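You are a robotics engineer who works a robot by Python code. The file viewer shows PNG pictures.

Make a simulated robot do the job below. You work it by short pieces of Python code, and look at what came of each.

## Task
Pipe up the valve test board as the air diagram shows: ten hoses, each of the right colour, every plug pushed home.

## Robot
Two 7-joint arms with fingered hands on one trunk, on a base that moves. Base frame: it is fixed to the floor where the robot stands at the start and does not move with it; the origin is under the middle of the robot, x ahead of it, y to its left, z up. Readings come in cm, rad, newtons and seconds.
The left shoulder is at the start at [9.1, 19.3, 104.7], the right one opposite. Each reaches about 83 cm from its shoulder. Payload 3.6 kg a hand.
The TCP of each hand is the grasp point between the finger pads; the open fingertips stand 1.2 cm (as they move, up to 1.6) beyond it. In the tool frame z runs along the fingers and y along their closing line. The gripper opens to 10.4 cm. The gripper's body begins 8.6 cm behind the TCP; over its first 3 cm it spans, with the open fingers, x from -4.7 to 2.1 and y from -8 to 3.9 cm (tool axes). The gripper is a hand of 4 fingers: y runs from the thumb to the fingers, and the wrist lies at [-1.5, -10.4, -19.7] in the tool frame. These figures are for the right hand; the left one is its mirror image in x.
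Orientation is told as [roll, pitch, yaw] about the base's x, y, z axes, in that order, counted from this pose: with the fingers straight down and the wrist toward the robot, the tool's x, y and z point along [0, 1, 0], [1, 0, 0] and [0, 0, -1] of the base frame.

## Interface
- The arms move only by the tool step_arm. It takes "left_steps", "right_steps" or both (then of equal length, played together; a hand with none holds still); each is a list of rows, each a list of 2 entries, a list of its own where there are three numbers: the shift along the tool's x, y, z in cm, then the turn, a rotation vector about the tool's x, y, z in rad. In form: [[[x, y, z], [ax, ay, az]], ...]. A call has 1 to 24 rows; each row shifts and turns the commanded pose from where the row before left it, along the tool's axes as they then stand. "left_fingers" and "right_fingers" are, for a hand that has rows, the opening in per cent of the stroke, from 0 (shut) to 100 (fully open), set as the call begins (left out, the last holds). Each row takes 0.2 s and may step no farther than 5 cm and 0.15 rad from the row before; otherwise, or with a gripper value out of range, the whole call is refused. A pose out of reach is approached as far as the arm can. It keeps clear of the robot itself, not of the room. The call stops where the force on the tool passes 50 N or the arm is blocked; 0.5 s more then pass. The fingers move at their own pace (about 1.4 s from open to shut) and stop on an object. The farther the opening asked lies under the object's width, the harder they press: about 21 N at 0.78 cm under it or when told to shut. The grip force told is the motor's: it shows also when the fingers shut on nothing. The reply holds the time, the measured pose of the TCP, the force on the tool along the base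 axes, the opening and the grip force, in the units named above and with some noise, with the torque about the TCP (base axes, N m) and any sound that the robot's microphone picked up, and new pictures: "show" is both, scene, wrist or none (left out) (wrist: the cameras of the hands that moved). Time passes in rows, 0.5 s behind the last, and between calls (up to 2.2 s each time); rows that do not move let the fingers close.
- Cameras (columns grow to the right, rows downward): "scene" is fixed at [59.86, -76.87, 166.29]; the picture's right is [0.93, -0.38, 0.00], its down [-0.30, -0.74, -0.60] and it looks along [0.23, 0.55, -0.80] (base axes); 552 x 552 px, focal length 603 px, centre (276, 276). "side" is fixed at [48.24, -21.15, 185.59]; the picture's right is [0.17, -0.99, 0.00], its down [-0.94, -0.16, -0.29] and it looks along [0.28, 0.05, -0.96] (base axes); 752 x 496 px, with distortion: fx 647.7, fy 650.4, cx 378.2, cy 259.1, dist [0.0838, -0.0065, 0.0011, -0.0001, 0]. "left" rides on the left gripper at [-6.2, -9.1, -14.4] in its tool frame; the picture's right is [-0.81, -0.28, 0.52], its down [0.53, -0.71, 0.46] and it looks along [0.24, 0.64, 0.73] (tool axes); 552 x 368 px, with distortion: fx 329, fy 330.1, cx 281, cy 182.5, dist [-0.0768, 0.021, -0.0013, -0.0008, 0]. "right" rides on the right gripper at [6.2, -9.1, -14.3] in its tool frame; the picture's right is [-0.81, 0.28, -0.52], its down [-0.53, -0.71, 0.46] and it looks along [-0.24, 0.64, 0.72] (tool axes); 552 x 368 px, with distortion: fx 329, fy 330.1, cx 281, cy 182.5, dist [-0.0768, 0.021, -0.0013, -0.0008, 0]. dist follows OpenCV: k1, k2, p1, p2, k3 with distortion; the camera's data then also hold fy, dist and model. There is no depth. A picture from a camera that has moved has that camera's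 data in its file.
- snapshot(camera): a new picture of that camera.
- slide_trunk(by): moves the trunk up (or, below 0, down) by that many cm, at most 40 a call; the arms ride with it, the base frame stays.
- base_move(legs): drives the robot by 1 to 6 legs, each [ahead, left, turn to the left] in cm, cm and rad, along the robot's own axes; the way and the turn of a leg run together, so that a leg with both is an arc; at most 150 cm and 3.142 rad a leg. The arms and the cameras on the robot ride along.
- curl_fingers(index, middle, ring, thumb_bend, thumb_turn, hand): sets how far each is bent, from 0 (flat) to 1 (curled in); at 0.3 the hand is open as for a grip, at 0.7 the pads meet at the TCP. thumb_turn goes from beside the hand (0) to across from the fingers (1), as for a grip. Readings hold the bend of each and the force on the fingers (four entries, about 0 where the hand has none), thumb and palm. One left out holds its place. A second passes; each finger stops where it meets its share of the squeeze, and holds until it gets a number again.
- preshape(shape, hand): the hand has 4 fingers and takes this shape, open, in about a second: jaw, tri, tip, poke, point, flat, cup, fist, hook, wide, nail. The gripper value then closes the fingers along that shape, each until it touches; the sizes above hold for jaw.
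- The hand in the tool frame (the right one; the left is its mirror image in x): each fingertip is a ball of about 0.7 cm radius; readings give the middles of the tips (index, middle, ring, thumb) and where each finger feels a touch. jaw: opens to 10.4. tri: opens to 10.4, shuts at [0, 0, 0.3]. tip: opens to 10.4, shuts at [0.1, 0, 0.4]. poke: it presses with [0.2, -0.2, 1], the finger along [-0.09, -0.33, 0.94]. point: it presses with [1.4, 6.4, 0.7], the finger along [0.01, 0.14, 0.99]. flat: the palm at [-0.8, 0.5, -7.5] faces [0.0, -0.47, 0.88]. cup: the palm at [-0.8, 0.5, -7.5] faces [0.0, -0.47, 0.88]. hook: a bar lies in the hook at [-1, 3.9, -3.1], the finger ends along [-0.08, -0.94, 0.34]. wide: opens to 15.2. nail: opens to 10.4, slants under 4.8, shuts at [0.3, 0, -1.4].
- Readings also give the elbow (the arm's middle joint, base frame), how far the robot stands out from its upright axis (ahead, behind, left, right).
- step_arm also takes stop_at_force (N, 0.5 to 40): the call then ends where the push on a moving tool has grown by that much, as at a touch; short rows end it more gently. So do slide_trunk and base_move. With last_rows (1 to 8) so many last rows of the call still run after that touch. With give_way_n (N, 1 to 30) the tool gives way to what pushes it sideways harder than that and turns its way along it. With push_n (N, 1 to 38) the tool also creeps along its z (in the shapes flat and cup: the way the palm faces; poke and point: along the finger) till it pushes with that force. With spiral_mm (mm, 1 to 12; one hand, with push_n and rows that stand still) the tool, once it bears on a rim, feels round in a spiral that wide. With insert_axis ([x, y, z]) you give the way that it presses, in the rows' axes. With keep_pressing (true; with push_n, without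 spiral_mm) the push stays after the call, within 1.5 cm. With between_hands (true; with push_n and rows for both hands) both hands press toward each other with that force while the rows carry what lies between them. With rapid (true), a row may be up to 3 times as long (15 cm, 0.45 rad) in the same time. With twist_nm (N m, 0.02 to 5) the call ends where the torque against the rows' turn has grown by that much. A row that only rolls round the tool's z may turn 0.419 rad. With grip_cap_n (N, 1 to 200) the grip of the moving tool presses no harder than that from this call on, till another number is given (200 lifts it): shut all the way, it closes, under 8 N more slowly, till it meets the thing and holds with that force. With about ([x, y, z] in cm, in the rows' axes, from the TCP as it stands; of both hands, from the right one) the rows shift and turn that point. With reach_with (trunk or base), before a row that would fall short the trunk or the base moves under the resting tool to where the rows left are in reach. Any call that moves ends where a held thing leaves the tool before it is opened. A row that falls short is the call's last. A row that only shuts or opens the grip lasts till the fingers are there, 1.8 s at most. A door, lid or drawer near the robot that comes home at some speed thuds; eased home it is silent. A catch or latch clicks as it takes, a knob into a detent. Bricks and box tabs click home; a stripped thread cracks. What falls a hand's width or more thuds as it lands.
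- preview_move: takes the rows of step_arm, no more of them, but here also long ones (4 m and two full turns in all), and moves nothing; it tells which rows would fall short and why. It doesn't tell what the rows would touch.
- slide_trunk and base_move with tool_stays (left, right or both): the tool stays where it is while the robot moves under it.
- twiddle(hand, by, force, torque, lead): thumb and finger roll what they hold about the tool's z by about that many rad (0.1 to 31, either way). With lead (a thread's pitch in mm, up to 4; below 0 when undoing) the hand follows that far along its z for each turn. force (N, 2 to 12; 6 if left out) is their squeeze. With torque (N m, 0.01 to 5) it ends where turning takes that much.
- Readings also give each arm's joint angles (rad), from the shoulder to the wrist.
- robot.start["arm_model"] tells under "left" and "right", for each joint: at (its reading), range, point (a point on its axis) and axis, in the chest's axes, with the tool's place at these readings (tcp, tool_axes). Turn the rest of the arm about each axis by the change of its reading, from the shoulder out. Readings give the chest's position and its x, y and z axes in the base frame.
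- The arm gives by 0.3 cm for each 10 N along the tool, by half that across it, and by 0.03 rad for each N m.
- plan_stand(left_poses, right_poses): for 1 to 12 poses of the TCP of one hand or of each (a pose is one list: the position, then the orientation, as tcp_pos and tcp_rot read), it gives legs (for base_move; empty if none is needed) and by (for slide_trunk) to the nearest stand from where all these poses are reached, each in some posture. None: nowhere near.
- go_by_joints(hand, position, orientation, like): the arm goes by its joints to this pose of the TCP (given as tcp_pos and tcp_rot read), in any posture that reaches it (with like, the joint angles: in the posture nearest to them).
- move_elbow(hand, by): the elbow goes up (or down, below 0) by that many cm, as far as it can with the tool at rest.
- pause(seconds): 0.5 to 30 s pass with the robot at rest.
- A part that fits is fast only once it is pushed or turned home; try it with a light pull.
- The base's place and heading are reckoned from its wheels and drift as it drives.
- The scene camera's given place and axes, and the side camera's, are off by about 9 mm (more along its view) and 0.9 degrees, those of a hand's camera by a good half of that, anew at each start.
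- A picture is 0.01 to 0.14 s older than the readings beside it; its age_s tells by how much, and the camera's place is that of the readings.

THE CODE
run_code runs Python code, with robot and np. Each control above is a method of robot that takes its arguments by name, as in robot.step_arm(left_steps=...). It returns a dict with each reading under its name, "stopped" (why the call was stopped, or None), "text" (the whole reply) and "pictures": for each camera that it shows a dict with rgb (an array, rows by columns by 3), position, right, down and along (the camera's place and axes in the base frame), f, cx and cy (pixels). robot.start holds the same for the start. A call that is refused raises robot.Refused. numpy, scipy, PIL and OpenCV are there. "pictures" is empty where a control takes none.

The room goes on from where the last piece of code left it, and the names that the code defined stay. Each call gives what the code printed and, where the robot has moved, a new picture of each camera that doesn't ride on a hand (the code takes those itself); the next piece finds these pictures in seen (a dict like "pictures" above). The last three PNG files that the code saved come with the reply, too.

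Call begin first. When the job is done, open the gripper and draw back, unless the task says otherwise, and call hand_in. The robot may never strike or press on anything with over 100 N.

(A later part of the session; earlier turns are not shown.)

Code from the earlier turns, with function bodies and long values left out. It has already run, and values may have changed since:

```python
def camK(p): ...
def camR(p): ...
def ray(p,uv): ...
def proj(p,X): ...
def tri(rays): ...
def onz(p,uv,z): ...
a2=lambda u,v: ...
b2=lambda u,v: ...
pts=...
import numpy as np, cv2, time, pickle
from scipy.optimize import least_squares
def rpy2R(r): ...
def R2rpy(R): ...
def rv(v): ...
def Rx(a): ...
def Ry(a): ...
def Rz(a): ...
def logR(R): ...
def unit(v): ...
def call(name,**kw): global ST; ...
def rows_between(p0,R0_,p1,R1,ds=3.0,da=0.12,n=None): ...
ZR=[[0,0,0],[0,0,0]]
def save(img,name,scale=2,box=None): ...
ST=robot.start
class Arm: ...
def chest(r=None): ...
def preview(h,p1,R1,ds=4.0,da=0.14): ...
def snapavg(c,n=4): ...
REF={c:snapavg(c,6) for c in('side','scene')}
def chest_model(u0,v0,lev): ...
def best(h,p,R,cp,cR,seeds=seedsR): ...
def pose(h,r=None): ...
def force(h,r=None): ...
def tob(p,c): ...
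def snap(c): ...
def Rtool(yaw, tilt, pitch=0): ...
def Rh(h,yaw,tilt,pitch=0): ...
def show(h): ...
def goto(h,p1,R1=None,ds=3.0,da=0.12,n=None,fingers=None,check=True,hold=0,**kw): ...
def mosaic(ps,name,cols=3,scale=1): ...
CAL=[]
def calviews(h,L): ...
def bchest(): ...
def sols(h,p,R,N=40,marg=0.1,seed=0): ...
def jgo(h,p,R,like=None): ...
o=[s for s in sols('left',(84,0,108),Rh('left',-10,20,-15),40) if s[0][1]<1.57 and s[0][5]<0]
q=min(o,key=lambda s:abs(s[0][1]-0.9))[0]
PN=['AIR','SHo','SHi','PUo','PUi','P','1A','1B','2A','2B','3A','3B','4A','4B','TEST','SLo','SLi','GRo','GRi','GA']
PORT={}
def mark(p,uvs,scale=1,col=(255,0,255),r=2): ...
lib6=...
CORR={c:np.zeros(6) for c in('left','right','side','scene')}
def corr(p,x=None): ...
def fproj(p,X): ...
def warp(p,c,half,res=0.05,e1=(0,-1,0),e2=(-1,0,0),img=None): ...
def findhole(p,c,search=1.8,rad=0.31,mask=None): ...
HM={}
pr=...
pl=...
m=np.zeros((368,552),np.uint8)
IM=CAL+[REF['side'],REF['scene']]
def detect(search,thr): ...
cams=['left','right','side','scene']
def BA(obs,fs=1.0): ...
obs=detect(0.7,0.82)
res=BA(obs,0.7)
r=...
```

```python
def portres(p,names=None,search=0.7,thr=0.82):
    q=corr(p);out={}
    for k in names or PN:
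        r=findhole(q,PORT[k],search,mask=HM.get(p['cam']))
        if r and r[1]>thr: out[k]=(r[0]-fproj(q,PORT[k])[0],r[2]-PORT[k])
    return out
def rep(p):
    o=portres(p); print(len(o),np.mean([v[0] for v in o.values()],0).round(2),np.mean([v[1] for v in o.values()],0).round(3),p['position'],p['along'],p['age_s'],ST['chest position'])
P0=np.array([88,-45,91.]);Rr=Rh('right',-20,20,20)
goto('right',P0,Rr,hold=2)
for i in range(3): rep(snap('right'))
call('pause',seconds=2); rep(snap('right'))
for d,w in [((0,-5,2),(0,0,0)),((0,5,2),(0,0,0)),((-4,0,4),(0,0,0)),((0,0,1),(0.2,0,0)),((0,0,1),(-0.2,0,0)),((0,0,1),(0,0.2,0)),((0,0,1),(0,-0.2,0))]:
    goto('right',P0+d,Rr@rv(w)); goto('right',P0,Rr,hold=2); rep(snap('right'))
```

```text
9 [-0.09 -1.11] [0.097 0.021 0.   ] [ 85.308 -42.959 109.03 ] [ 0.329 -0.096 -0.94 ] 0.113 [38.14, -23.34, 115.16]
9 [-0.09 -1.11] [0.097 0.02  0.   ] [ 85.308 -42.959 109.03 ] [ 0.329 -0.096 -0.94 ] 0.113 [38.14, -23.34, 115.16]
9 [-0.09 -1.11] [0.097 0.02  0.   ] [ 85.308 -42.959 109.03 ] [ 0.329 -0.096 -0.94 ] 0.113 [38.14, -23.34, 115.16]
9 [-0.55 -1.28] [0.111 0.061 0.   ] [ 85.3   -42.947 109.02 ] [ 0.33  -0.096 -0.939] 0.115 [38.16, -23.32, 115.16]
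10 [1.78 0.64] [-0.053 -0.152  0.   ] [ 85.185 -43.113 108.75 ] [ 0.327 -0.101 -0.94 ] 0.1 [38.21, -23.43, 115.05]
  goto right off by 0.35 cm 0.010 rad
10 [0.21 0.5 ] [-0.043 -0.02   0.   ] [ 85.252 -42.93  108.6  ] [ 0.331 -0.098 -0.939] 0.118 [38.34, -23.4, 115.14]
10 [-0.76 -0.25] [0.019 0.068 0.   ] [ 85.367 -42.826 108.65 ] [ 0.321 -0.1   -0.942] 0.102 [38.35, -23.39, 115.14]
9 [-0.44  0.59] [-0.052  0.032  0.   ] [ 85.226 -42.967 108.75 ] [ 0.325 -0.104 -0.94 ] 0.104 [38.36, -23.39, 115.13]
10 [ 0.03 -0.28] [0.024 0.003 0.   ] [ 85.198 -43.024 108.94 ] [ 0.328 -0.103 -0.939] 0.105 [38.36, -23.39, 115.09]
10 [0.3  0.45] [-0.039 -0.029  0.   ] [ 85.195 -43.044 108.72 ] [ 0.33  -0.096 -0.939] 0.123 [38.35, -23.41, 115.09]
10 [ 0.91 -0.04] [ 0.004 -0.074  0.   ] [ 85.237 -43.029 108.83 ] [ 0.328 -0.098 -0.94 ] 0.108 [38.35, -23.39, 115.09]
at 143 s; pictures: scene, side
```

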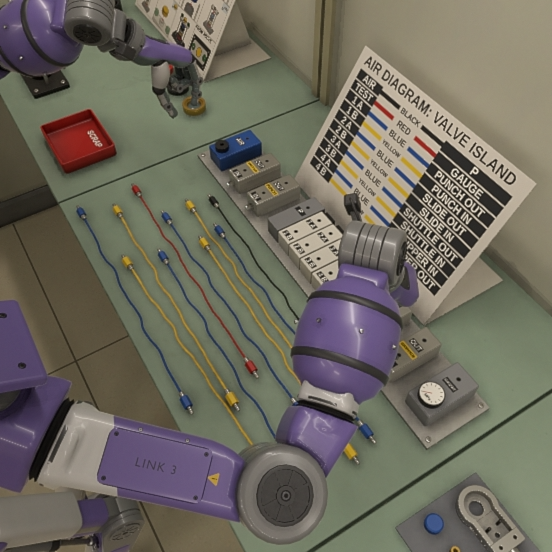

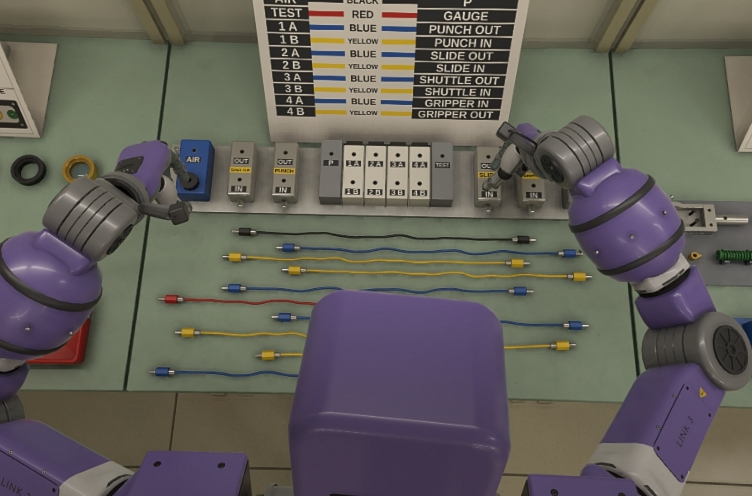

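```python
goto('right',[80,-58,100],Rh('right',-10,10,0))
def BA2(obs):
    byim={}
    for o in obs: byim.setdefault(o[0],[]).append(o)
    ids=list(byim); ni=len(ids)
    x0=np.r_[np.concatenate([CORR[c] for c in cams]),np.concatenate([PORT[k][:2] for k in PN]),82.55,np.zeros(6*ni)]
    def f(x):
        P=np.c_[x[24:64].reshape(-1,2),np.full(20,x[64])];out=[];E=x[65:].reshape(-1,6)
        for n,i in enumerate(ids):
            os=byim[i];p=IM[i];j=cams.index(p['cam']);q=corr(p,x[6*j:6*j+6]+(E[n] if j<2 else 0))
            out.append((fproj(q,P[[PN.index(o[1]) for o in os]])-np.array([o[2] for o in os])).ravel()/0.2)
        out.append(x[:24]/np.tile([.7,.7,.7,.012,.012,.012],4))
        out.append((E/np.array([.06,.06,.06,.002,.002,.002])).ravel())
        return np.concatenate(out)
    s=least_squares(f,x0,loss='soft_l1',f_scale=2,x_scale='jac')
    for j,c in enumerate(cams): CORR[c]=s.x[6*j:6*j+6]
    for j,k in enumerate(PN): PORT[k]=np.r_[s.x[24+2*j:26+2*j],s.x[64]]
    C=np.linalg.inv(s.jac.T@s.jac); print('sd',np.sqrt(np.diag(C))[:12],np.sqrt(C[64,64]),np.sqrt(np.mean(s.fun**2)))
obs=[o for o in obs if np.linalg.norm(fproj(corr(IM[o[0]]),PORT[o[1]])[0]-o[2])<5]
BA2(obs)
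for c in cams: print(c,CORR[c])
for k in PN: print(k,PORT[k])
cs,cc=corr(REF['side']),corr(REF['scene'])
for k in ['kL','kR','b1L','b1R','b4L','b4R','y4R','y4L','sc1','sc2','sc3']:
    a,b=pts[k];X,e=tri([ray(cs,a2(*a)),ray(cc,b2(*b))]); print(k,X.round(2),np.round(e,2))
print('diag BL',tri([ray(cs,(270.5,141)),ray(cc,b2(740,440))]),'BR',tri([ray(cs,(505,145.5)),ray(cc,b2(1063,805))]))
X=tri([ray(cs,(505,145.5)),ray(cc,b2(1063,805))])[0]
o,v=ray(cc,b2(1340,460)); print('TR',o+v*(X[1]-o[1])/v[1])
w,_,_=warp(cs,(72,-27,78.3),(42,20),0.05); save(w,'a.png',1)
```

```text
sd [0.049 0.054 0.053 0.002 0.001 0.001 0.039 0.041 0.05  0.001 0.001 0.001] 0.05267954028140357 0.3950956009498516
left [ 0.     0.199  0.318 -0.001  0.003 -0.002]
right [-0.316 -0.323 -0.861  0.003 -0.004 -0.004]
side [ 0.304 -0.35   0.844 -0.002 -0.    -0.005]
scene [ 0.136 -0.537 -0.307 -0.007 -0.003 -0.015]
AIR [94.981  4.961 82.609]
SHo [94.982 -3.237 82.609]
SHi [89.783 -3.233 82.609]
PUo [ 94.963 -10.731  82.609]
PUi [ 89.774 -10.731  82.609]
P [ 94.96  -18.628  82.609]
1A [ 94.96  -22.527  82.609]
1B [ 89.759 -22.529  82.609]
2A [ 94.961 -26.327  82.609]
2B [ 89.758 -26.327  82.609]
3A [ 94.963 -30.128  82.609]
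3B [ 89.758 -30.127  82.609]
4A [ 94.964 -33.929  82.609]
4B [ 89.759 -33.929  82.609]
TEST [ 94.961 -37.831  82.609]
SLo [ 94.958 -45.734  82.609]
SLi [ 89.759 -45.737  82.609]
GRo [ 94.957 -53.229  82.609]
GRi [ 89.76  -53.234  82.609]
GA [ 94.958 -61.419  82.609]
kL [81.8  -3.98 78.59] [0.01 0.01]
kR [ 81.39 -51.99  78.75] [0.02 0.02]
b1L [ 79.01 -11.68  78.86] [0.01 0.01]
b1R [ 79.11 -59.76  78.69] [0.01 0.01]
b4L [57.81  7.26 78.45] [0.03 0.03]
b4R [ 57.54 -40.89  78.86] [0.06 0.06]
y4R [ 63.4  -57.62  78.91] [0.05 0.05]
y4L [60.76 -9.51 78.61] [0.08 0.08]
sc1 [86.25  9.22 78.94] [0.05 0.05]
sc2 [ 86.21 -65.76  78.91] [0. 0.]
sc3 [ 96.83 -65.78  79.03] [0.02 0.02]
diag BL (array([99.059, -7.467, 79.47 ]), [np.float64(0.3973041607169343), np.float64(0.3973041607169322)]) BR (array([ 98.846, -49.384,  79.564]), [np.float64(0.22721810109009954), np.float64(0.2272181010901034)])
TR [113.594 -49.384 104.808]
at 144 s; pictures: scene, side, a.png
```

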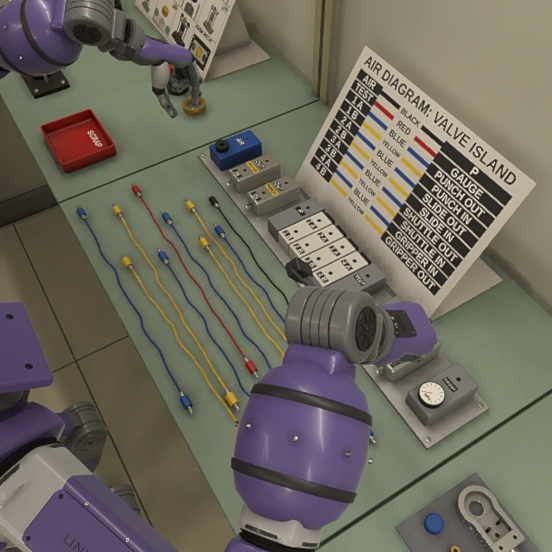

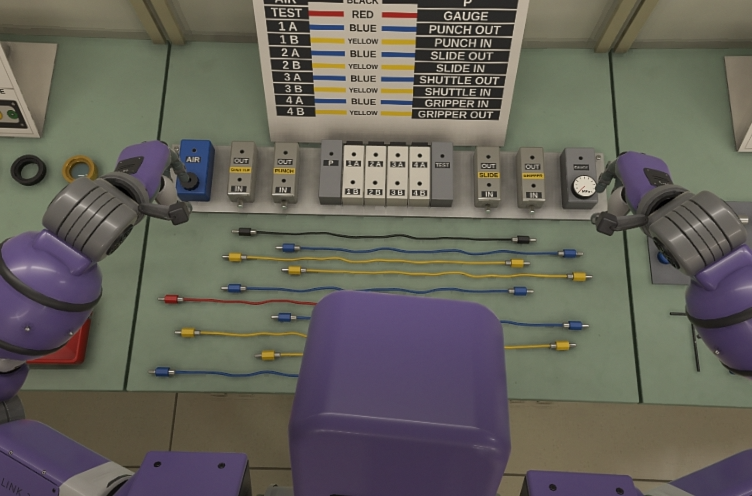

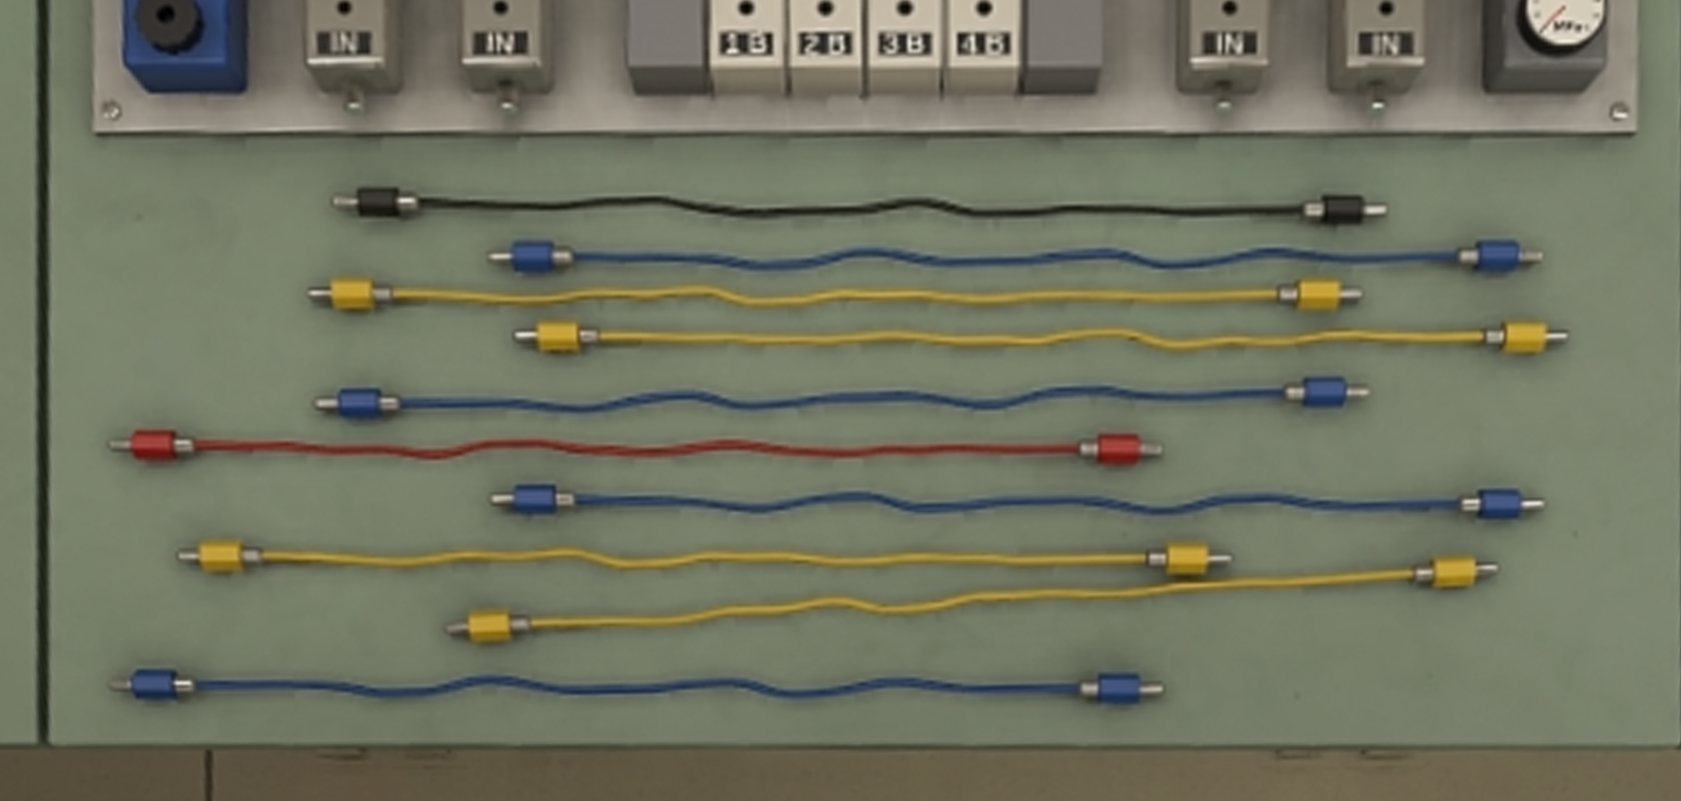

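```python
pickle.dump(dict(CORR=CORR,PORT=PORT,HM=HM,REF=REF),open('calib.pkl','wb'))
goto('right',[81.4,-52,90],Rh('right',0,-30),fingers=23)
goto('right',[81.4,-52,84],Rh('right',0,-48),hold=2); show('right'); print(ST['right_elbow'],ST['right_fingertips'])
goto('left',[81.8,-4,90],Rh('left',0,-30),fingers=23)
print(ST['left_elbow'],ST['right_elbow'])
p=snap('right'); save(p,'a.png',2.5)
p=snap('left'); save(p,'b.png',2.5)
```

```text
right pos [ 81.53 -51.74  83.98] tilt,pitch,yaw [-47.8  -0.3   0.1] F [ 0.5 -0.4 -0.4] w 2.25 gf 0.1 q [ 1.57  0.65 -1.44  1.92  0.16 -1.92  0.79]
[67.51, -55.82, 100.82] [[-0.02, 1.9, 0.42], [-0.85, -0.39, -4.71], [-2.52, -0.73, -5.6], [0.05, -1.95, 0.29]]
[54.29, 19.53, 102.43] [67.55, -55.49, 100.96]
at 149 s; pictures: scene, side, a.png, b.png
```

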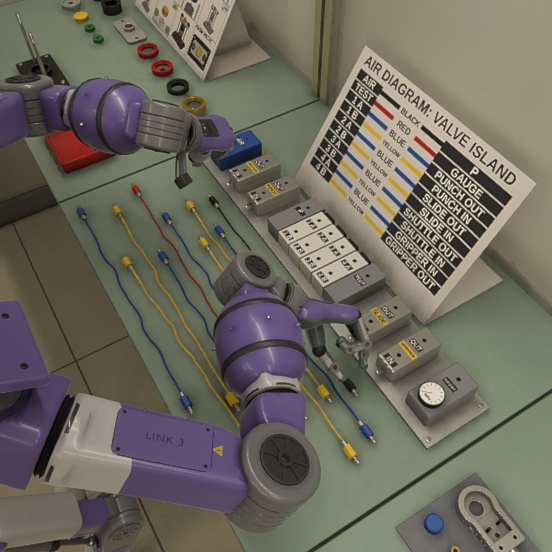

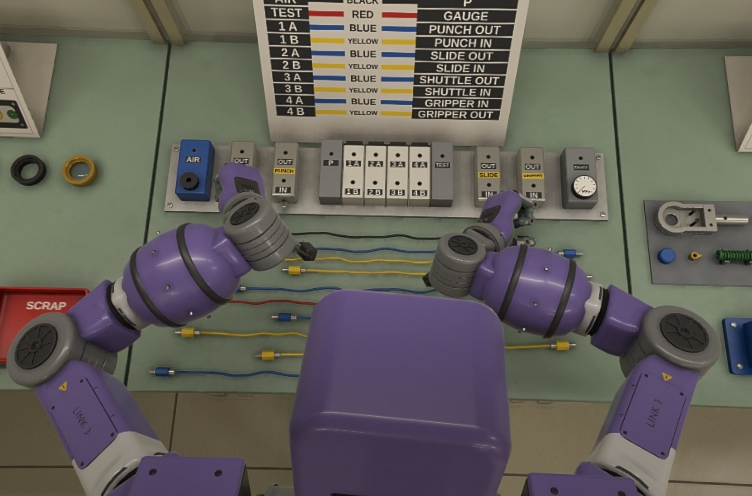

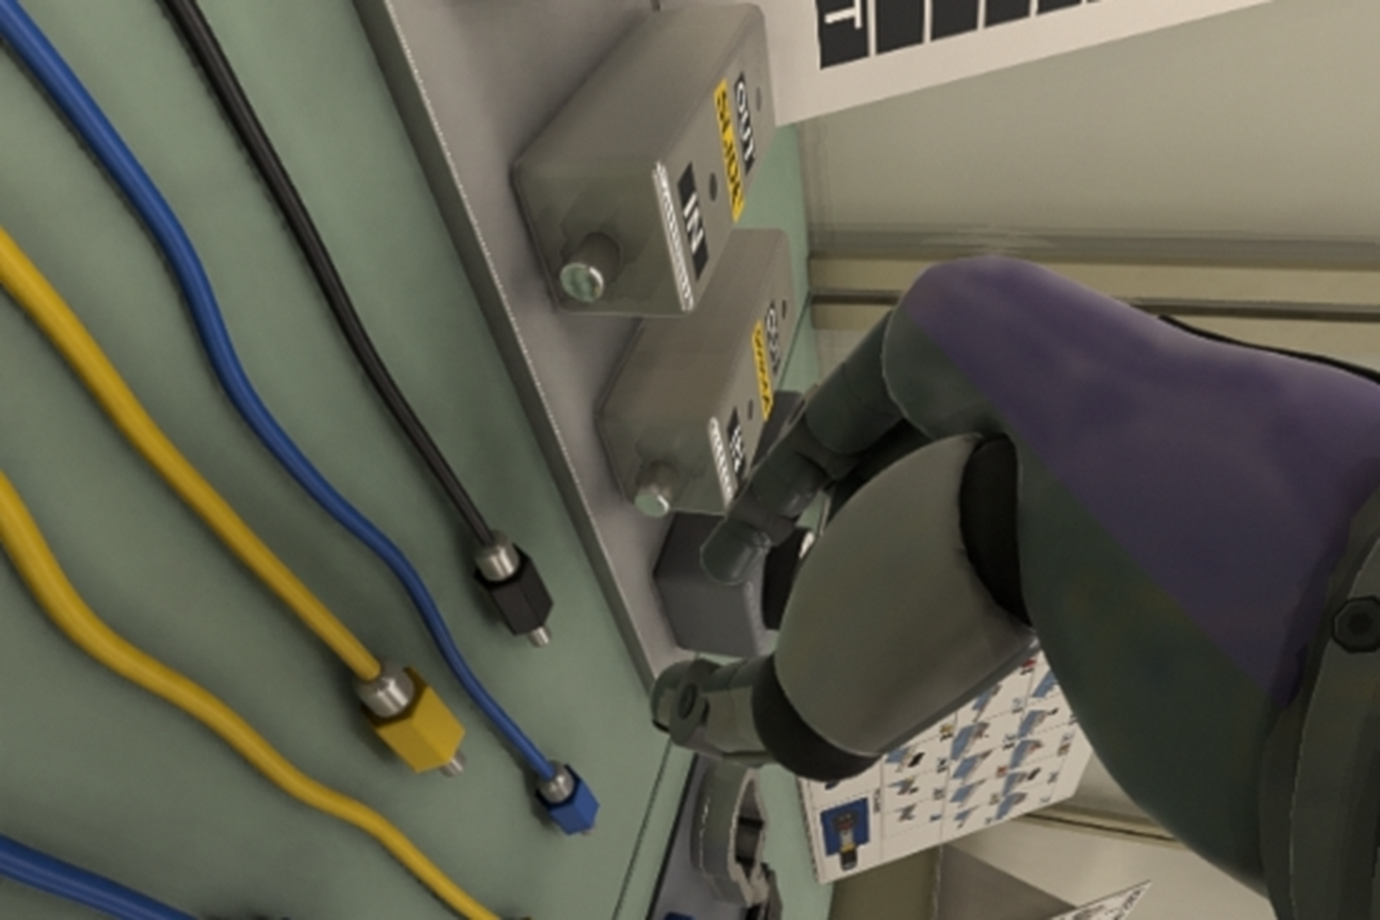

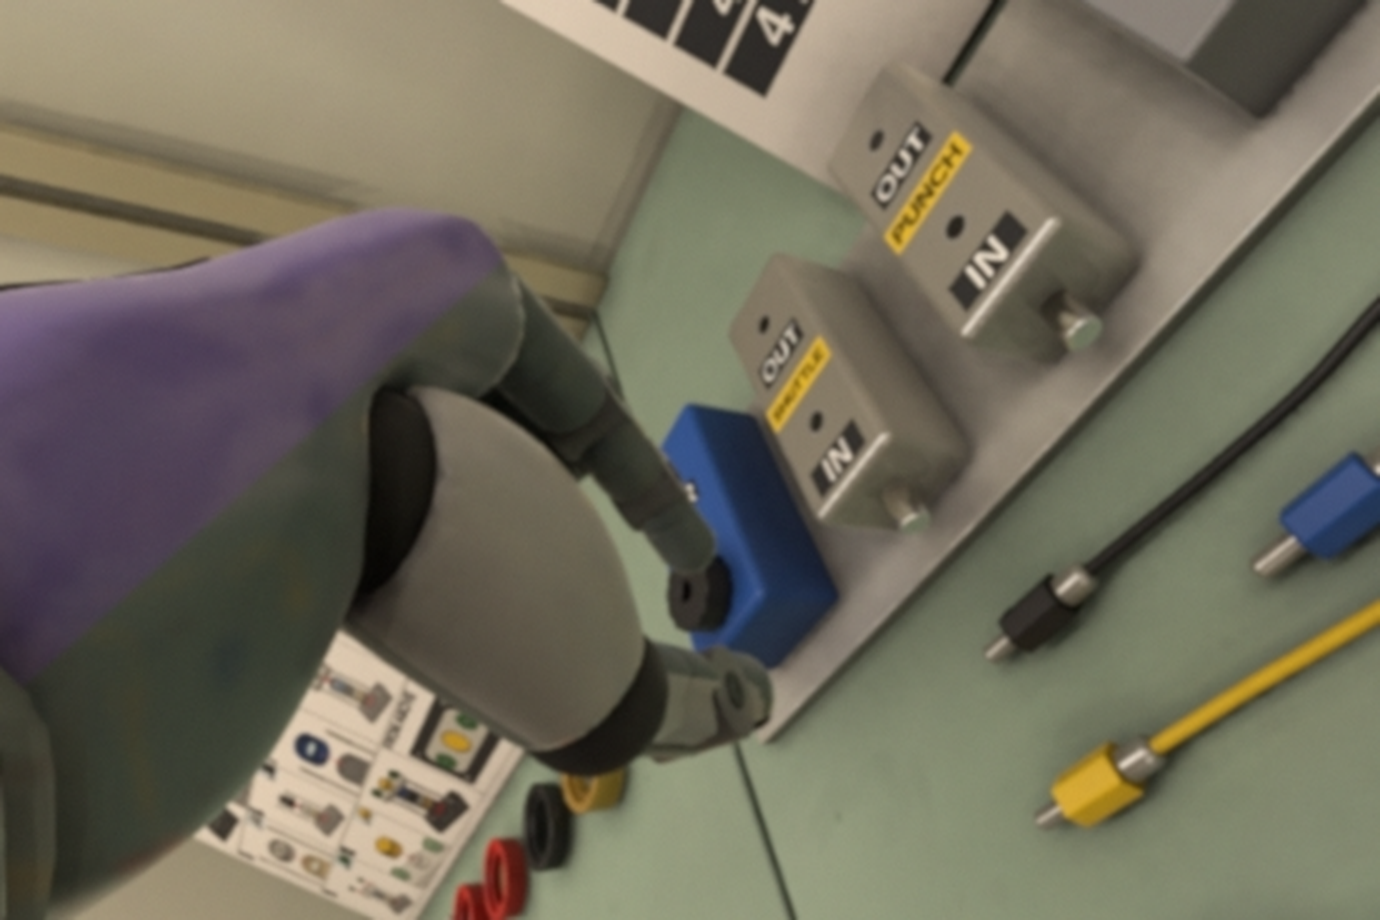

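```python
lib7=r'''
DIM=dict(Lb=2.0,rh=0.76,Ls=1.25,rs=0.25,Lf=1.0,rf=0.42,rc=0.2)
def frame(a,ref=(0,0,1)):
    a=unit(a); e1=np.cross(ref,a)
    if np.linalg.norm(e1)<0.2: e1=np.cross((1,0,0),a)
    e1=unit(e1); return np.c_[e1,np.cross(a,e1),a]
def ring(c,F,s,r,n):
    t=np.arange(n)*2*np.pi/n
    return c+F[:,2]*s+r*(np.outer(np.cos(t),F[:,0])+np.outer(np.sin(t),F[:,1]))
def parts(c,F,d=None,hose=1.2):
    d=d or DIM; h=d['Lb']/2
    return [('stem',np.r_[ring(c,F,h,d['rs'],14),ring(c,F,h+d['Ls'],d['rs'],14)]),
            ('body',np.r_[ring(c,F,-h,d['rh'],6),ring(c,F,h,d['rh'],6)]),
            ('fer',np.r_[ring(c,F,-h,d['rf'],18),ring(c,F,-h-d['Lf'],d['rf'],18)]),
            ('hose',np.r_[ring(c,F,-h-d['Lf'],d['rc'],10),ring(c,F,-h-d['Lf']-hose,d['rc'],10)])]
def sdpoly(uv,gx,gy):
    idx=cv2.convexHull(uv.astype(np.float32),returnPoints=False)[:,0]; H=uv[idx]
    E=np.roll(H,-1,0)-H; L=np.linalg.norm(E,axis=1); ok=L>1e-4; N=np.c_[E[ok,1],-E[ok,0]]/L[ok,None]; H=H[ok]
    if np.mean(((H.mean(0)-H)*N).sum(1))>0: N=-N
    return (gx[...,None]*N[:,0]+gy[...,None]*N[:,1]-(H*N).sum(1)).max(-1)
SIG={'left':0.75,'right':0.45,'side':0.45,'scene':0.45}
def sig(x): return 0.5*(1+np.tanh(x/2))
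def rendercol(q,c,F,gx,gy,d=None,s=None):
    s=s or SIG[q['cam']]; P=parts(c,F,d,hose=2.5)
    if np.dot(q['position']-c,F[:,2])>0: P=P[::-1]
    out=np.zeros(gx.shape)
    for n,X in P:
        m=sig(-sdpoly(fproj(q,X),gx,gy)/s); out=out*(1-m)+(m if n in('body','hose') else 0)
    return out
def colmap(rgb,col):
    f=rgb.astype(float);R,G,Bl=f[...,0],f[...,1],f[...,2];s=R+G+Bl+25
    if col=='blue': x=(Bl-R)/s; return np.clip((x+0.03)/0.27,0,1)
    if col=='yellow': x=(R-Bl)/s; return np.clip((x-0.10)/0.26,0,1)
    if col=='red': x=(R-G)/s; return np.clip((x-0.03)/0.33,0,1)
    if col=='black': return np.clip((75-f.max(2))/35,0,1)
def overlay(q,plugs,half=45,scale=6,ctr=None,extra=(),raw=False):
    uv=fproj(q,plugs[0][0] if ctr is None else ctr)[0]; x0,y0=int(uv[0])-half,int(uv[1])-half
    M=np.array([[scale,0,(-x0+.5)*scale-.5],[0,scale,(-y0+.5)*scale-.5]],float)
    im=cv2.warpAffine(q['rgb'],M,(2*half*scale,2*half*scale),flags=cv2.INTER_CUBIC)
    im=(255*(im/255.)**0.8).astype(np.uint8)
    if raw: return im
    T=lambda X:(fproj(q,X)@M[:,:2].T+M[:,2])
    for c,F in plugs:
        for n,X in parts(c,F):
            if n=='hose': continue
            H=cv2.convexHull(T(X).astype(np.float32))
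            cv2.polylines(im,[(H*16).astype(np.int32)],True,(255,0,255) if n=='body' else (0,255,255),1,cv2.LINE_AA,4)
    for X in extra:
        w=T(X); 
        if len(w)==1: cv2.drawMarker(im,(int(w[0,0]),int(w[0,1])),(0,255,0),cv2.MARKER_CROSS,10,1)
        else: cv2.polylines(im,[(w*16).astype(np.int32)],True,(0,255,0),1,cv2.LINE_AA,4)
    return im
def roi(q,c,F,col,margin=0.45,occ=None):
    P=parts(c,F,hose=0.9); uv=fproj(q,np.concatenate([X for n,X in P])); dist=np.linalg.norm(q['position']-c); mp=max(2.5,margin*q['f']/dist)
    H,W=q['rgb'].shape[:2]
    x0,y0=np.maximum(np.floor(uv.min(0)-mp),0).astype(int); x1,y1=np.minimum(np.ceil(uv.max(0)+mp),[W-1,H-1]).astype(int)
    gx,gy=np.meshgrid(np.arange(x0,x1+1.),np.arange(y0,y1+1.))
    if gx.size==0: return None
    sd=np.min([sdpoly(fproj(q,X),gx,gy) for n,X in P],0); ok=sd<mp
    if occ is not None: ok&=occ[y0:y1+1,x0:x1+1]==0
    return gx[ok],gy[ok],colmap(q['rgb'][y0:y1+1,x0:x1+1],col)[ok]
ZP=78.66
def fitbench(qs,col,u,v,ang,z=ZP,freez=False):
    # ang: heading of the stem in the bench plane (rad)
    x=np.array([u,v,ang,z])
    mk=lambda x:(np.array([x[0],x[1],x[3] if freez else z]),frame([np.cos(x[2]),np.sin(x[2]),0]))
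    for s in (2.0,1.0):
        c,F=mk(x); Rs=[roi(q,c,F,col,occ=HM.get(q['cam'])) for q in qs]
        def f(x):
            c,F=mk(x); return np.concatenate([rendercol(q,c,F,r[0],r[1],s=SIG[q['cam']]*s)-r[2] for q,r in zip(qs,Rs)]+[[x[3]-z]])
        o=least_squares(f,x,diff_step=None,loss='soft_l1',f_scale=0.3,x_scale=[.1,.1,.1,.1]); x=o.x
    return mk(x)+(float(np.sqrt(np.mean(o.fun**2))),)
'''
open('lib7.py','w').write(lib7); exec(lib7)
hose0=[('k','black',(378,202),(1343,210)),('b1','blue',(532,256),(1499,256)),('y1','yellow',(352,294),(1318,294)),('y2','yellow',(558,336),(1525,337)),('b2','blue',(359,403),(1325,392)),('r','red',(153,445),(1119,449)),('b3','blue',(535,498),(1500,504)),('y3','yellow',(221,556),(1187,558)),('y4','yellow',(489,627),(1454,572)),('b4','blue',(153,684),(1119,689))]
HOSE={}
for n,col,l,r_ in hose0:
    HOSE[n]={'col':col}
    for h,w,ang in(('left',l,np.pi/2),('right',r_,-np.pi/2)):
        u=72-(w[1]-400)*.05-0.1; v=-27-(w[0]-840)*.05
        c,F,e=fitbench([cs,cc],col,u,v,ang,freez=True); 
        c2,F2,e2=fitbench([cs],col,u,v,ang)
        HOSE[n][h]=(c2,F2); print(n,h,c.round(2),F[:,2].round(2),round(e,2),'|',c2.round(2),F2[:,2].round(2))
pr_=corr(snap('right')); pl_=corr(snap('left'))
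ims=[]
for q,n,h in[(pr_,'k','right'),(pr_,'y1','right'),(pr_,'b1','right'),(pl_,'k','left'),(pl_,'y1','left'),(pl_,'b1','left')]:
    c,F=HOSE[n][h]; c2,F2,e=fitbench([q],HOSE[n]['col'],c[0],c[1],np.arctan2(F[1,2],F[0,2])); print(n,h,(c2-c).round(2),F2[:,2],e)
    ims.append(overlay(q,[(c2,F2)],42,6))
mosaic(ims,'a.png',3)
```

```text
k left [81.83 -4.04 78.48] [0.01 1.   0.  ] 0.2 | [81.76 -4.08 78.66] [0. 1. 0.]
k right [ 81.47 -51.98  78.42] [ 0.01 -1.    0.  ] 0.23 | [ 81.37 -51.93  78.66] [ 0. -1.  0.]
b1 left [ 79.12 -11.7   78.5 ] [-0.  1.  0.] 0.12 | [ 79.06 -11.73  78.66] [-0.  1.  0.]
b1 right [ 79.14 -59.69  78.55] [ 0.01 -1.    0.  ] 0.1 | [ 79.1  -59.67  78.66] [ 0.01 -1.    0.  ]
y1 left [77.25 -2.76 78.47] [0.01 1.   0.  ] 0.15 | [77.18 -2.8  78.66] [0.02 1.   0.  ]
y1 right [ 77.25 -50.73  78.52] [ 0.01 -1.    0.  ] 0.13 | [ 77.2  -50.71  78.66] [ 0. -1.  0.]
y2 left [ 75.15 -13.03  78.48] [0.01 1.   0.  ] 0.14 | [ 75.08 -13.05  78.66] [0.01 1.   0.  ]
y2 right [ 75.13 -60.98  78.49] [ 0. -1.  0.] 0.13 | [ 75.06 -60.94  78.66] [-0.01 -1.    0.  ]
b2 left [71.8  -3.07 78.45] [-0.01  1.    0.  ] 0.13 | [71.75 -3.13 78.66] [-0.01  1.    0.  ]
b2 right [ 72.35 -51.08  78.53] [ 0.01 -1.    0.  ] 0.11 | [ 72.31 -51.06  78.66] [ 0.01 -1.    0.  ]
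r left [69.74  7.18 78.41] [0.01 1.   0.  ] 0.15 | [69.68  7.09 78.66] [0.01 1.   0.  ]
r right [ 69.53 -40.81  78.49] [ 0. -1.  0.] 0.13 | [ 69.48 -40.79  78.66] [-0.01 -1.    0.  ]
b3 left [ 67.02 -11.81  78.45] [0.01 1.   0.  ] 0.12 | [ 66.98 -11.84  78.66] [0.02 1.   0.  ]
b3 right [ 66.77 -59.81  78.52] [-0. -1.  0.] 0.12 | [ 66.73 -59.78  78.66] [-0.01 -1.    0.  ]
y3 left [64.21  3.82 78.33] [0.01 1.   0.  ] 0.15 | [64.15  3.72 78.66] [0.02 1.   0.  ]
y3 right [ 64.02 -44.21  78.46] [-0.02 -1.    0.  ] 0.22 | [ 63.95 -44.18  78.66] [-0.03 -1.    0.  ]
y4 left [60.71 -9.58 78.42] [-0.05  1.    0.  ] 0.14 | [60.67 -9.62 78.66] [-0.05  1.    0.  ]
y4 right [ 63.44 -57.48  78.44] [ 0.06 -1.    0.  ] 0.14 | [ 63.37 -57.42  78.66] [ 0.05 -1.    0.  ]
b4 left [57.8   7.19 78.34] [0.01 1.   0.  ] 0.13 | [57.76  7.08 78.66] [0.01 1.   0.  ]
b4 right [ 57.6  -40.85  78.45] [-0. -1.  0.] 0.1 | [ 57.55 -40.82  78.66] [-0. -1.  0.]
k right [-0.09  0.12  0.  ] [ 0.059 -0.998  0.   ] 0.3253804933565697
y1 right [-0.   -0.06  0.  ] [ 0.016 -1.     0.   ] 0.13478487738486392
b1 right [0.01 0.03 0.  ] [ 0.028 -1.     0.   ] 0.1611135596876922
k left [-0.12  0.01  0.  ] [0.022 1.    0.   ] 0.21598611164755804
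y1 left [-0.01  0.01  0.  ] [0.004 1.    0.   ] 0.09949678311549377
b1 left [-0.04  0.03  0.  ] [-0.008  1.     0.   ] 0.10170777038270645
at 149 s; pictures: a.png
```

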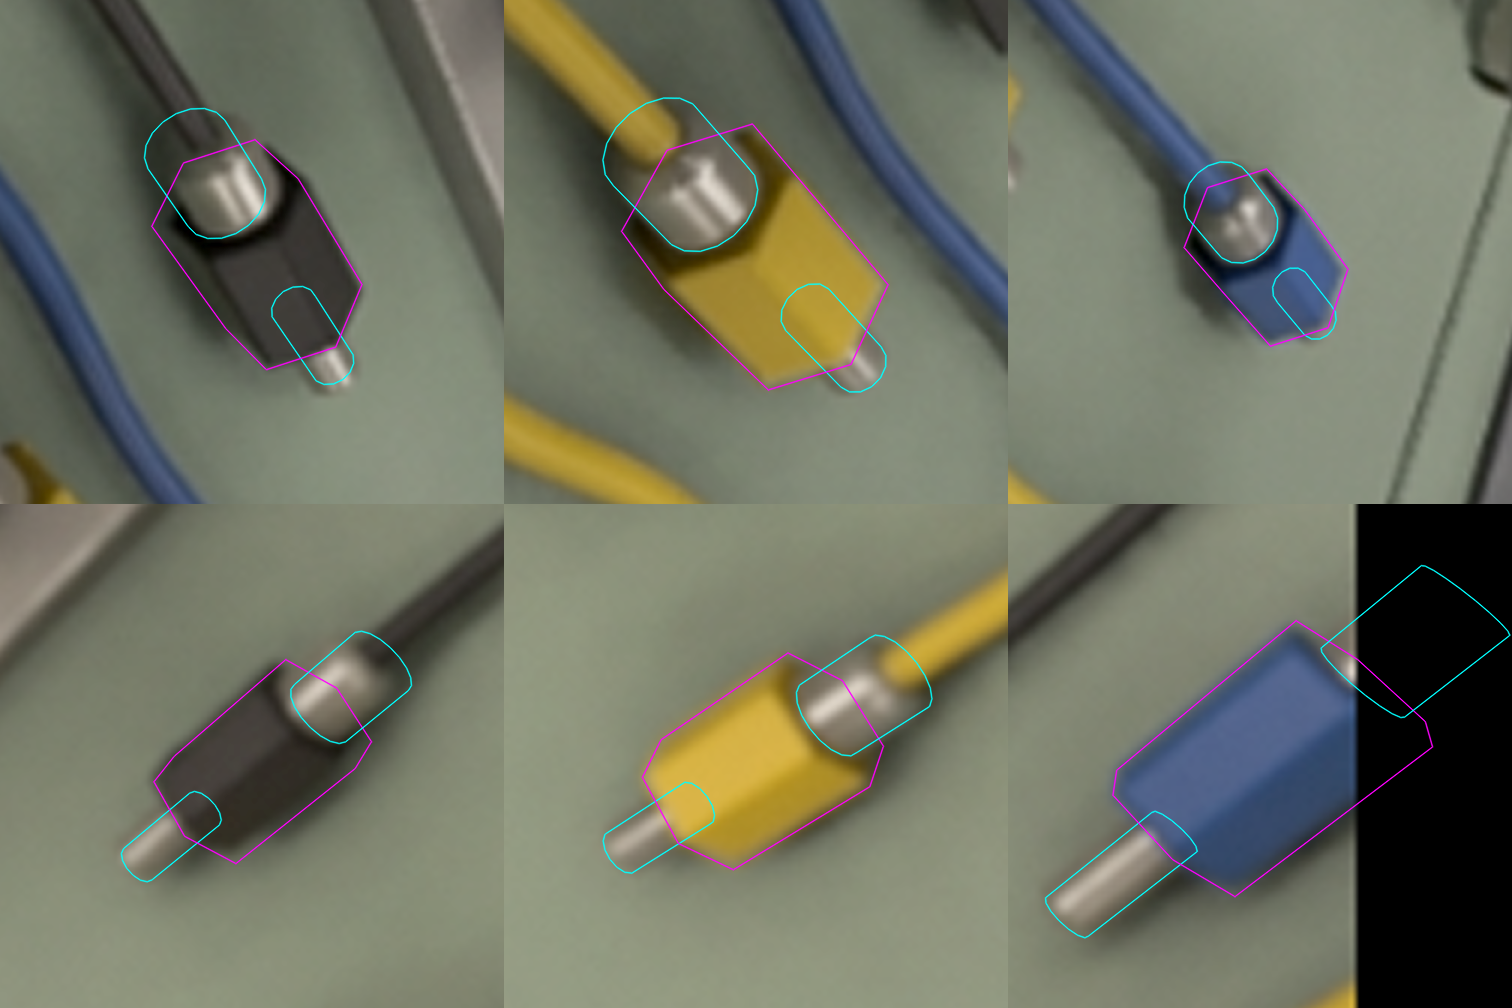

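```python
items=[]
for q in [pr_]+[corr(CAL[i]) for i in (4,5,6,8,22)]:
    for n in('y1','b1','y2'):
        for h in('left','right'):
            c,F=HOSE[n][h]; uv=fproj(q,c)[0]
            if 30<uv[0]<520 and 30<uv[1]<338 and not HM['right'][int(uv[1]),int(uv[0])] and np.linalg.norm(q['position']-c)<26 and np.dot(c-q['position'],q['along'])>5:
                c,F,e=fitbench([q],HOSE[n]['col'],c[0],c[1],np.arctan2(F[1,2],F[0,2])); items.append((q,c,F,roi(q,c,F,HOSE[n]['col'],occ=HM['right'])))
print(len(items))
keys=['Lb','rh','Lf','rf','rc']
def f(x):
    d=dict(DIM); d.update(zip(keys,x[:5])); out=[]
    for i,(q,c,F,r) in enumerate(items):
        y=x[5+3*i:8+3*i]; out.append(rendercol(q,c+[y[0],y[1],0],Rz(y[2])@F,r[0],r[1],d)-r[2])
    return np.concatenate(out)
o=least_squares(f,np.r_[[DIM[k] for k in keys],np.zeros(3*len(items))],loss='soft_l1',f_scale=0.3); print(dict(zip(keys,o.x[:5].round(3))))
PP=np.array([0,0,0.35])
def tcp_for(P,R): return np.array(P)-R@PP
c,F=HOSE['k']['right']; Rg=Rh('right',0,-48)
Pg=c-0.1*F[:,2]
goto('right',tcp_for(Pg+[0,0,1.8],Rg),Rg,ds=1.5,fingers=22,hold=2); show('right')
q=corr(snap('right')); c2,F2,e=fitbench([q],'black',c[0],c[1],-np.pi/2); print(c2-c,F2[:,2],e)
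tp,tR=pose('right'); tips=tp+np.array(ST['right_fingertips'])@tR.T; print(tips)
def circ(q,P,r):
    F=frame(P-q['position']); return ring(P,F,0,r,24)
mosaic([overlay(q,[(c,F)],70,6,extra=[circ(q,t,0.7) for t in tips[[0,3]]])],'a.png',1)
```

```text
1
{'Lb': np.float64(1.945), 'rh': np.float64(0.723), 'Lf': np.float64(0.929), 'rf': np.float64(0.474), 'rc': np.float64(0.206)}
right pos [ 81.13 -51.72  80.73] tilt,pitch,yaw [-47.8   0.3  -0. ] F [ 0.2 -0.6  0. ] w 2.25 gf 0.0 q [ 1.51  0.62 -1.47  1.85  0.12 -1.87  0.82]
[-0.182  0.266  0.   ] [ 0.061 -0.998  0.   ] 0.3733908396857755
[[ 83.031 -52.043  80.451]
 [ 80.766 -48.8    84.527]
 [ 80.437 -49.263  86.363]
 [ 79.181 -51.898  80.51 ]]
at 150 s; pictures: scene, side, a.png
```

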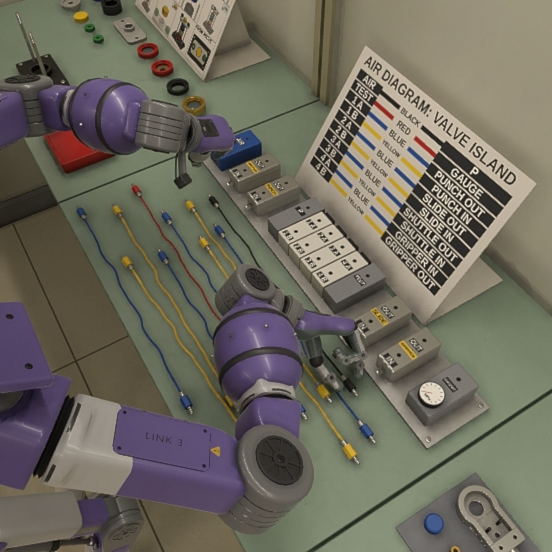

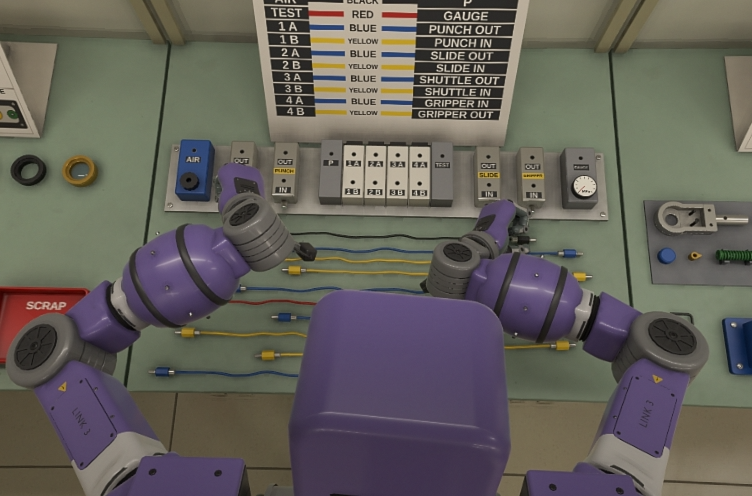

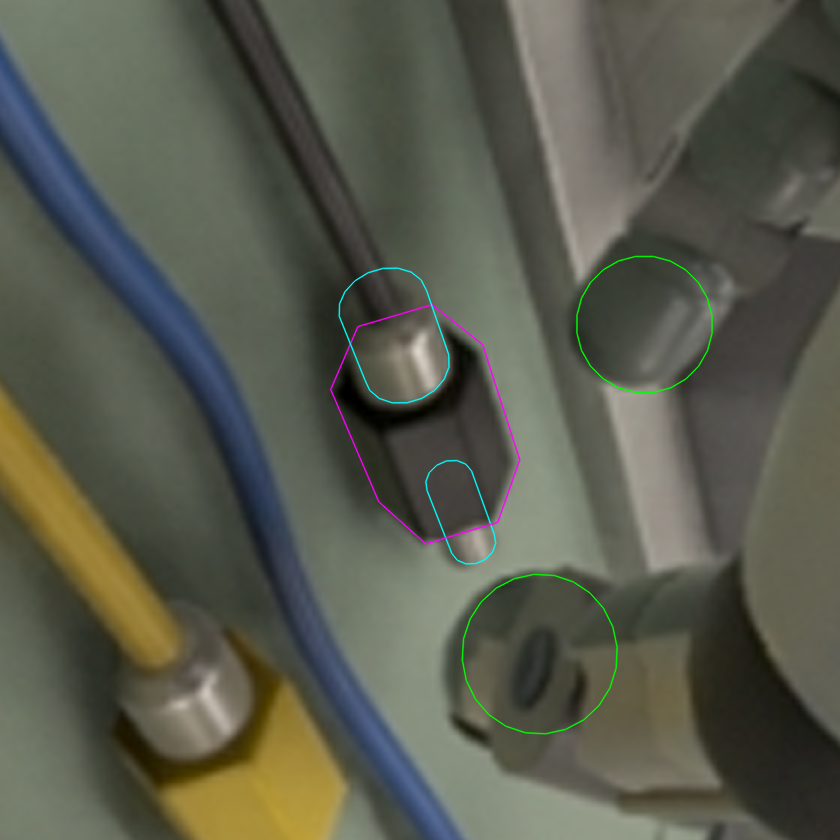

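```python
lib8=r'''
DIM.update(Lb=2.0,rh=0.72,Lf=0.9,rf=0.45,Ls=1.3,rs=0.24)
def settle(h,p,R,tol=0.06,it=3,**kw):
    for i in range(it):
        p0,R0_=pose(h)
        if np.linalg.norm(p0-p)<tol and np.linalg.norm(logR(R0_.T@R))<0.012: break
        goto(h,p,R,check=False,hold=1,**kw)
def shift(h,d,step=0.3,hold=0,**kw):
    p,R=pose(h); d=np.array(d,float); n=max(1,int(np.ceil(np.linalg.norm(d)/step-1e-9)))
    return call('step_arm',**{h+'_steps':[[(R.T@d/n).tolist(),[0,0,0]]]*n+[ZR]*hold},**kw)
def tipsW(h):
    tp,tR=pose(h); return (tp+np.array(ST[h+'_fingertips'])@tR.T)[[0,3]]
def circ(q,P,r):
    F=frame(P-q['position']); return ring(P,F,0,r,24)
def fing(h,pc,n=2,**kw): return call('step_arm',**{h+'_steps':[ZR]*n,h+'_fingers':pc},**kw)
def hand(h):
    print(h,{k[len(h)+1:]:v for k,v in ST.items() if k.startswith(h) and any(s in k for s in('finger','touch','grip','grasp','moment'))})
'''
open('lib8.py','w').write(lib8); exec(lib8)
settle('right',tcp_for(Pg+[0,0,1.2],Rg),Rg); show('right')
r=shift('right',[0,0,-1.4],0.15,stop_at_force=2.5); show('right'); print(tipsW('right')); hand('right')
q=corr(snap('right'))
mosaic([overlay(q,[(c,F)],70,6,extra=[circ(q,t,0.7) for t in tipsW('right')])],'a.png',1)
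```

```text
right pos [ 81.41 -51.54  80.29] tilt,pitch,yaw [-48.2  -0.1   0.1] F [ 0.   0.1 -0.4] w 2.25 gf 0.2 q [ 1.52  0.61 -1.5   1.83  0.12 -1.86  0.84]
  [step_arm stopped: stopped in row 10 (right hand): the force on the tool changed by as much as was asked; the commanded pose now lies on the row's line, as far along as the tool got]
right pos [ 81.32 -51.55  79.13] tilt,pitch,yaw [-48.2   0.   -0. ] F [0.2 0.6 1.6] w 2.21 gf 0.2 q [ 1.5   0.61 -1.5   1.81  0.1  -1.84  0.85]
[[ 83.217 -51.879  78.865]
 [ 79.457 -51.799  79.002]]
right {'moment': [-0.04, 0.02, 0.0], 'grip_width': 2.21, 'grasp_force': 0.2, 'finger forces': [0.0, 0.0, 0.0, 0.0, 0.1, 0.0], 'fingertips': [[-0.02, 1.9, 0.42], [-0.85, -0.39, -4.71], [-2.52, -0.73, -5.6], [-0.07, -1.86, 0.27]]}
at 154 s; pictures: scene, side, a.png
```

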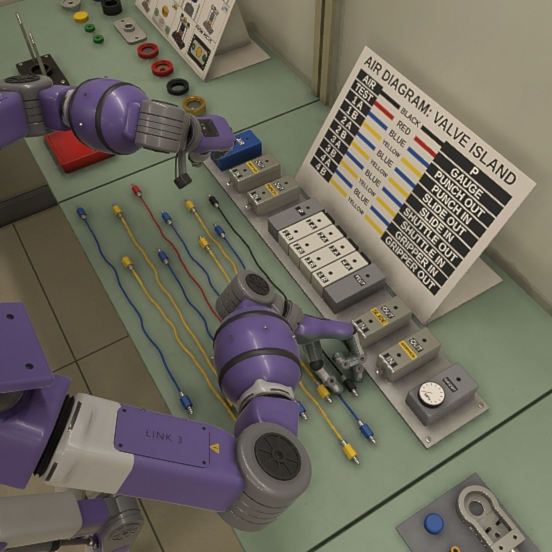

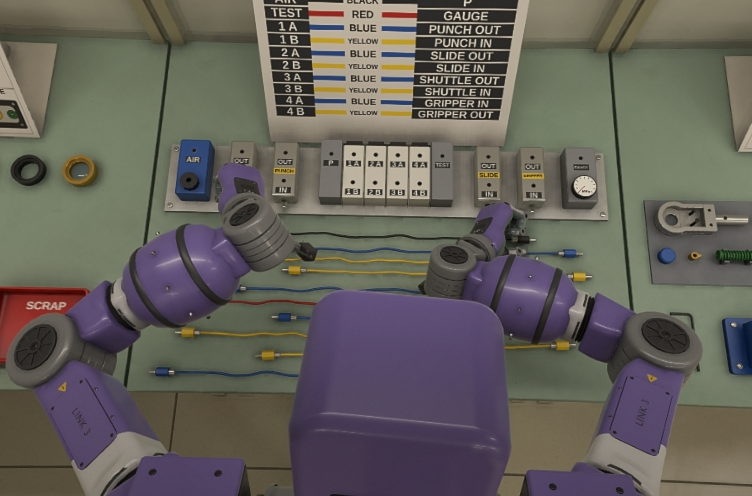

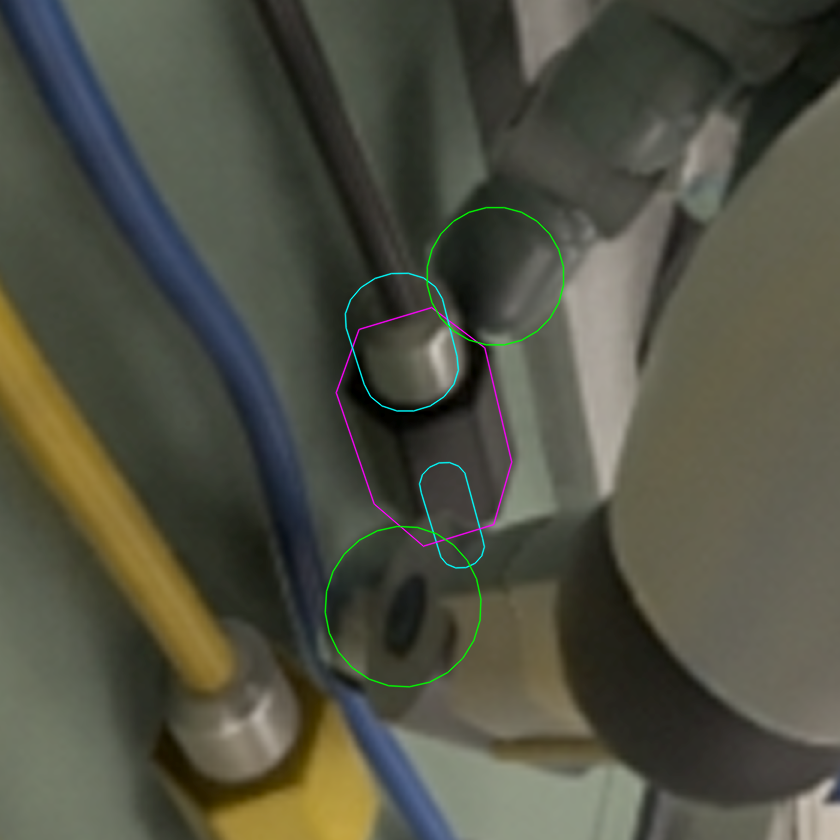

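```python
shift('right',[0.04,0,0.15],0.2,right_fingers=17,hold=2); show('right')
r=shift('right',[0,0,-0.6],0.1,stop_at_force=2.5); show('right'); print(tipsW('right')); hand('right')
q1=corr(snap('right')); t1=tipsW('right')
shift('right',[0,0,0.03],0.2)
fing('right',0,3); show('right'); hand('right'); print(tipsW('right'))
q2=corr(snap('right'))
mosaic([overlay(q1,[(c,F)],60,6,extra=[circ(q1,t,0.7) for t in t1]),overlay(q2,[(c,F)],60,6,extra=[circ(q2,t,0.7) for t in tipsW('right')])],'a.png',2)
```

```text
right pos [ 81.39 -51.57  79.27] tilt,pitch,yaw [-48.2  -0.1   0.1] F [-0.1  0.1  0.4] w 1.58 gf 0.1 q [ 1.51  0.61 -1.5   1.81  0.1  -1.84  0.85]
  [step_arm stopped: stopped in row 4 (right hand): the force on the tool changed by as much as was asked; the commanded pose now lies on the row's line, as far along as the tool got]
right pos [ 81.55 -51.49  79.23] tilt,pitch,yaw [-48.2   0.   -0. ] F [ 0.5 -0.6  1.3] w 1.83 gf 0.0 q [ 1.5   0.61 -1.5   1.81  0.1  -1.84  0.85]
[[ 83.118 -51.711  78.902]
 [ 79.868 -51.847  79.115]]
right {'moment': [-0.05, 0.04, 0.01], 'grip_width': 1.83, 'grasp_force': 0.0, 'finger forces': [0.0, 0.0, 0.0, 0.1, 0.0, 0.1], 'fingertips': [[0.1, 1.57, 0.38], [-0.81, -0.41, -4.64], [-2.58, -0.65, -5.48], [-0.15, -1.68, 0.34]]}
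right pos [ 81.61 -51.49  79.58] tilt,pitch,yaw [-48.2  -0.2  -0. ] F [-0.1 -0.1  2.4] w 0.46 gf 20.3 q [ 1.51  0.61 -1.49  1.81  0.1  -1.84  0.85]
right {'moment': [0.0, 0.08, -0.02], 'grip_width': 0.46, 'grasp_force': 20.3, 'finger forces': [10.2, 0.1, 0.0, 0.0, 11.7, 0.1], 'fingertips': [[0.41, 0.64, 0.36], [-0.75, -0.31, -5.22], [-2.53, -0.72, -6.15], [-0.32, -0.67, 0.27]], 'touch': [[0.45, 0.29, 0.45], None, None, [-0.21, -0.44, 0.29]]}
[[ 82.251 -51.488  79.037]
 [ 80.938 -51.907  79.636]]
at 158 s; pictures: scene, side, a.png
```

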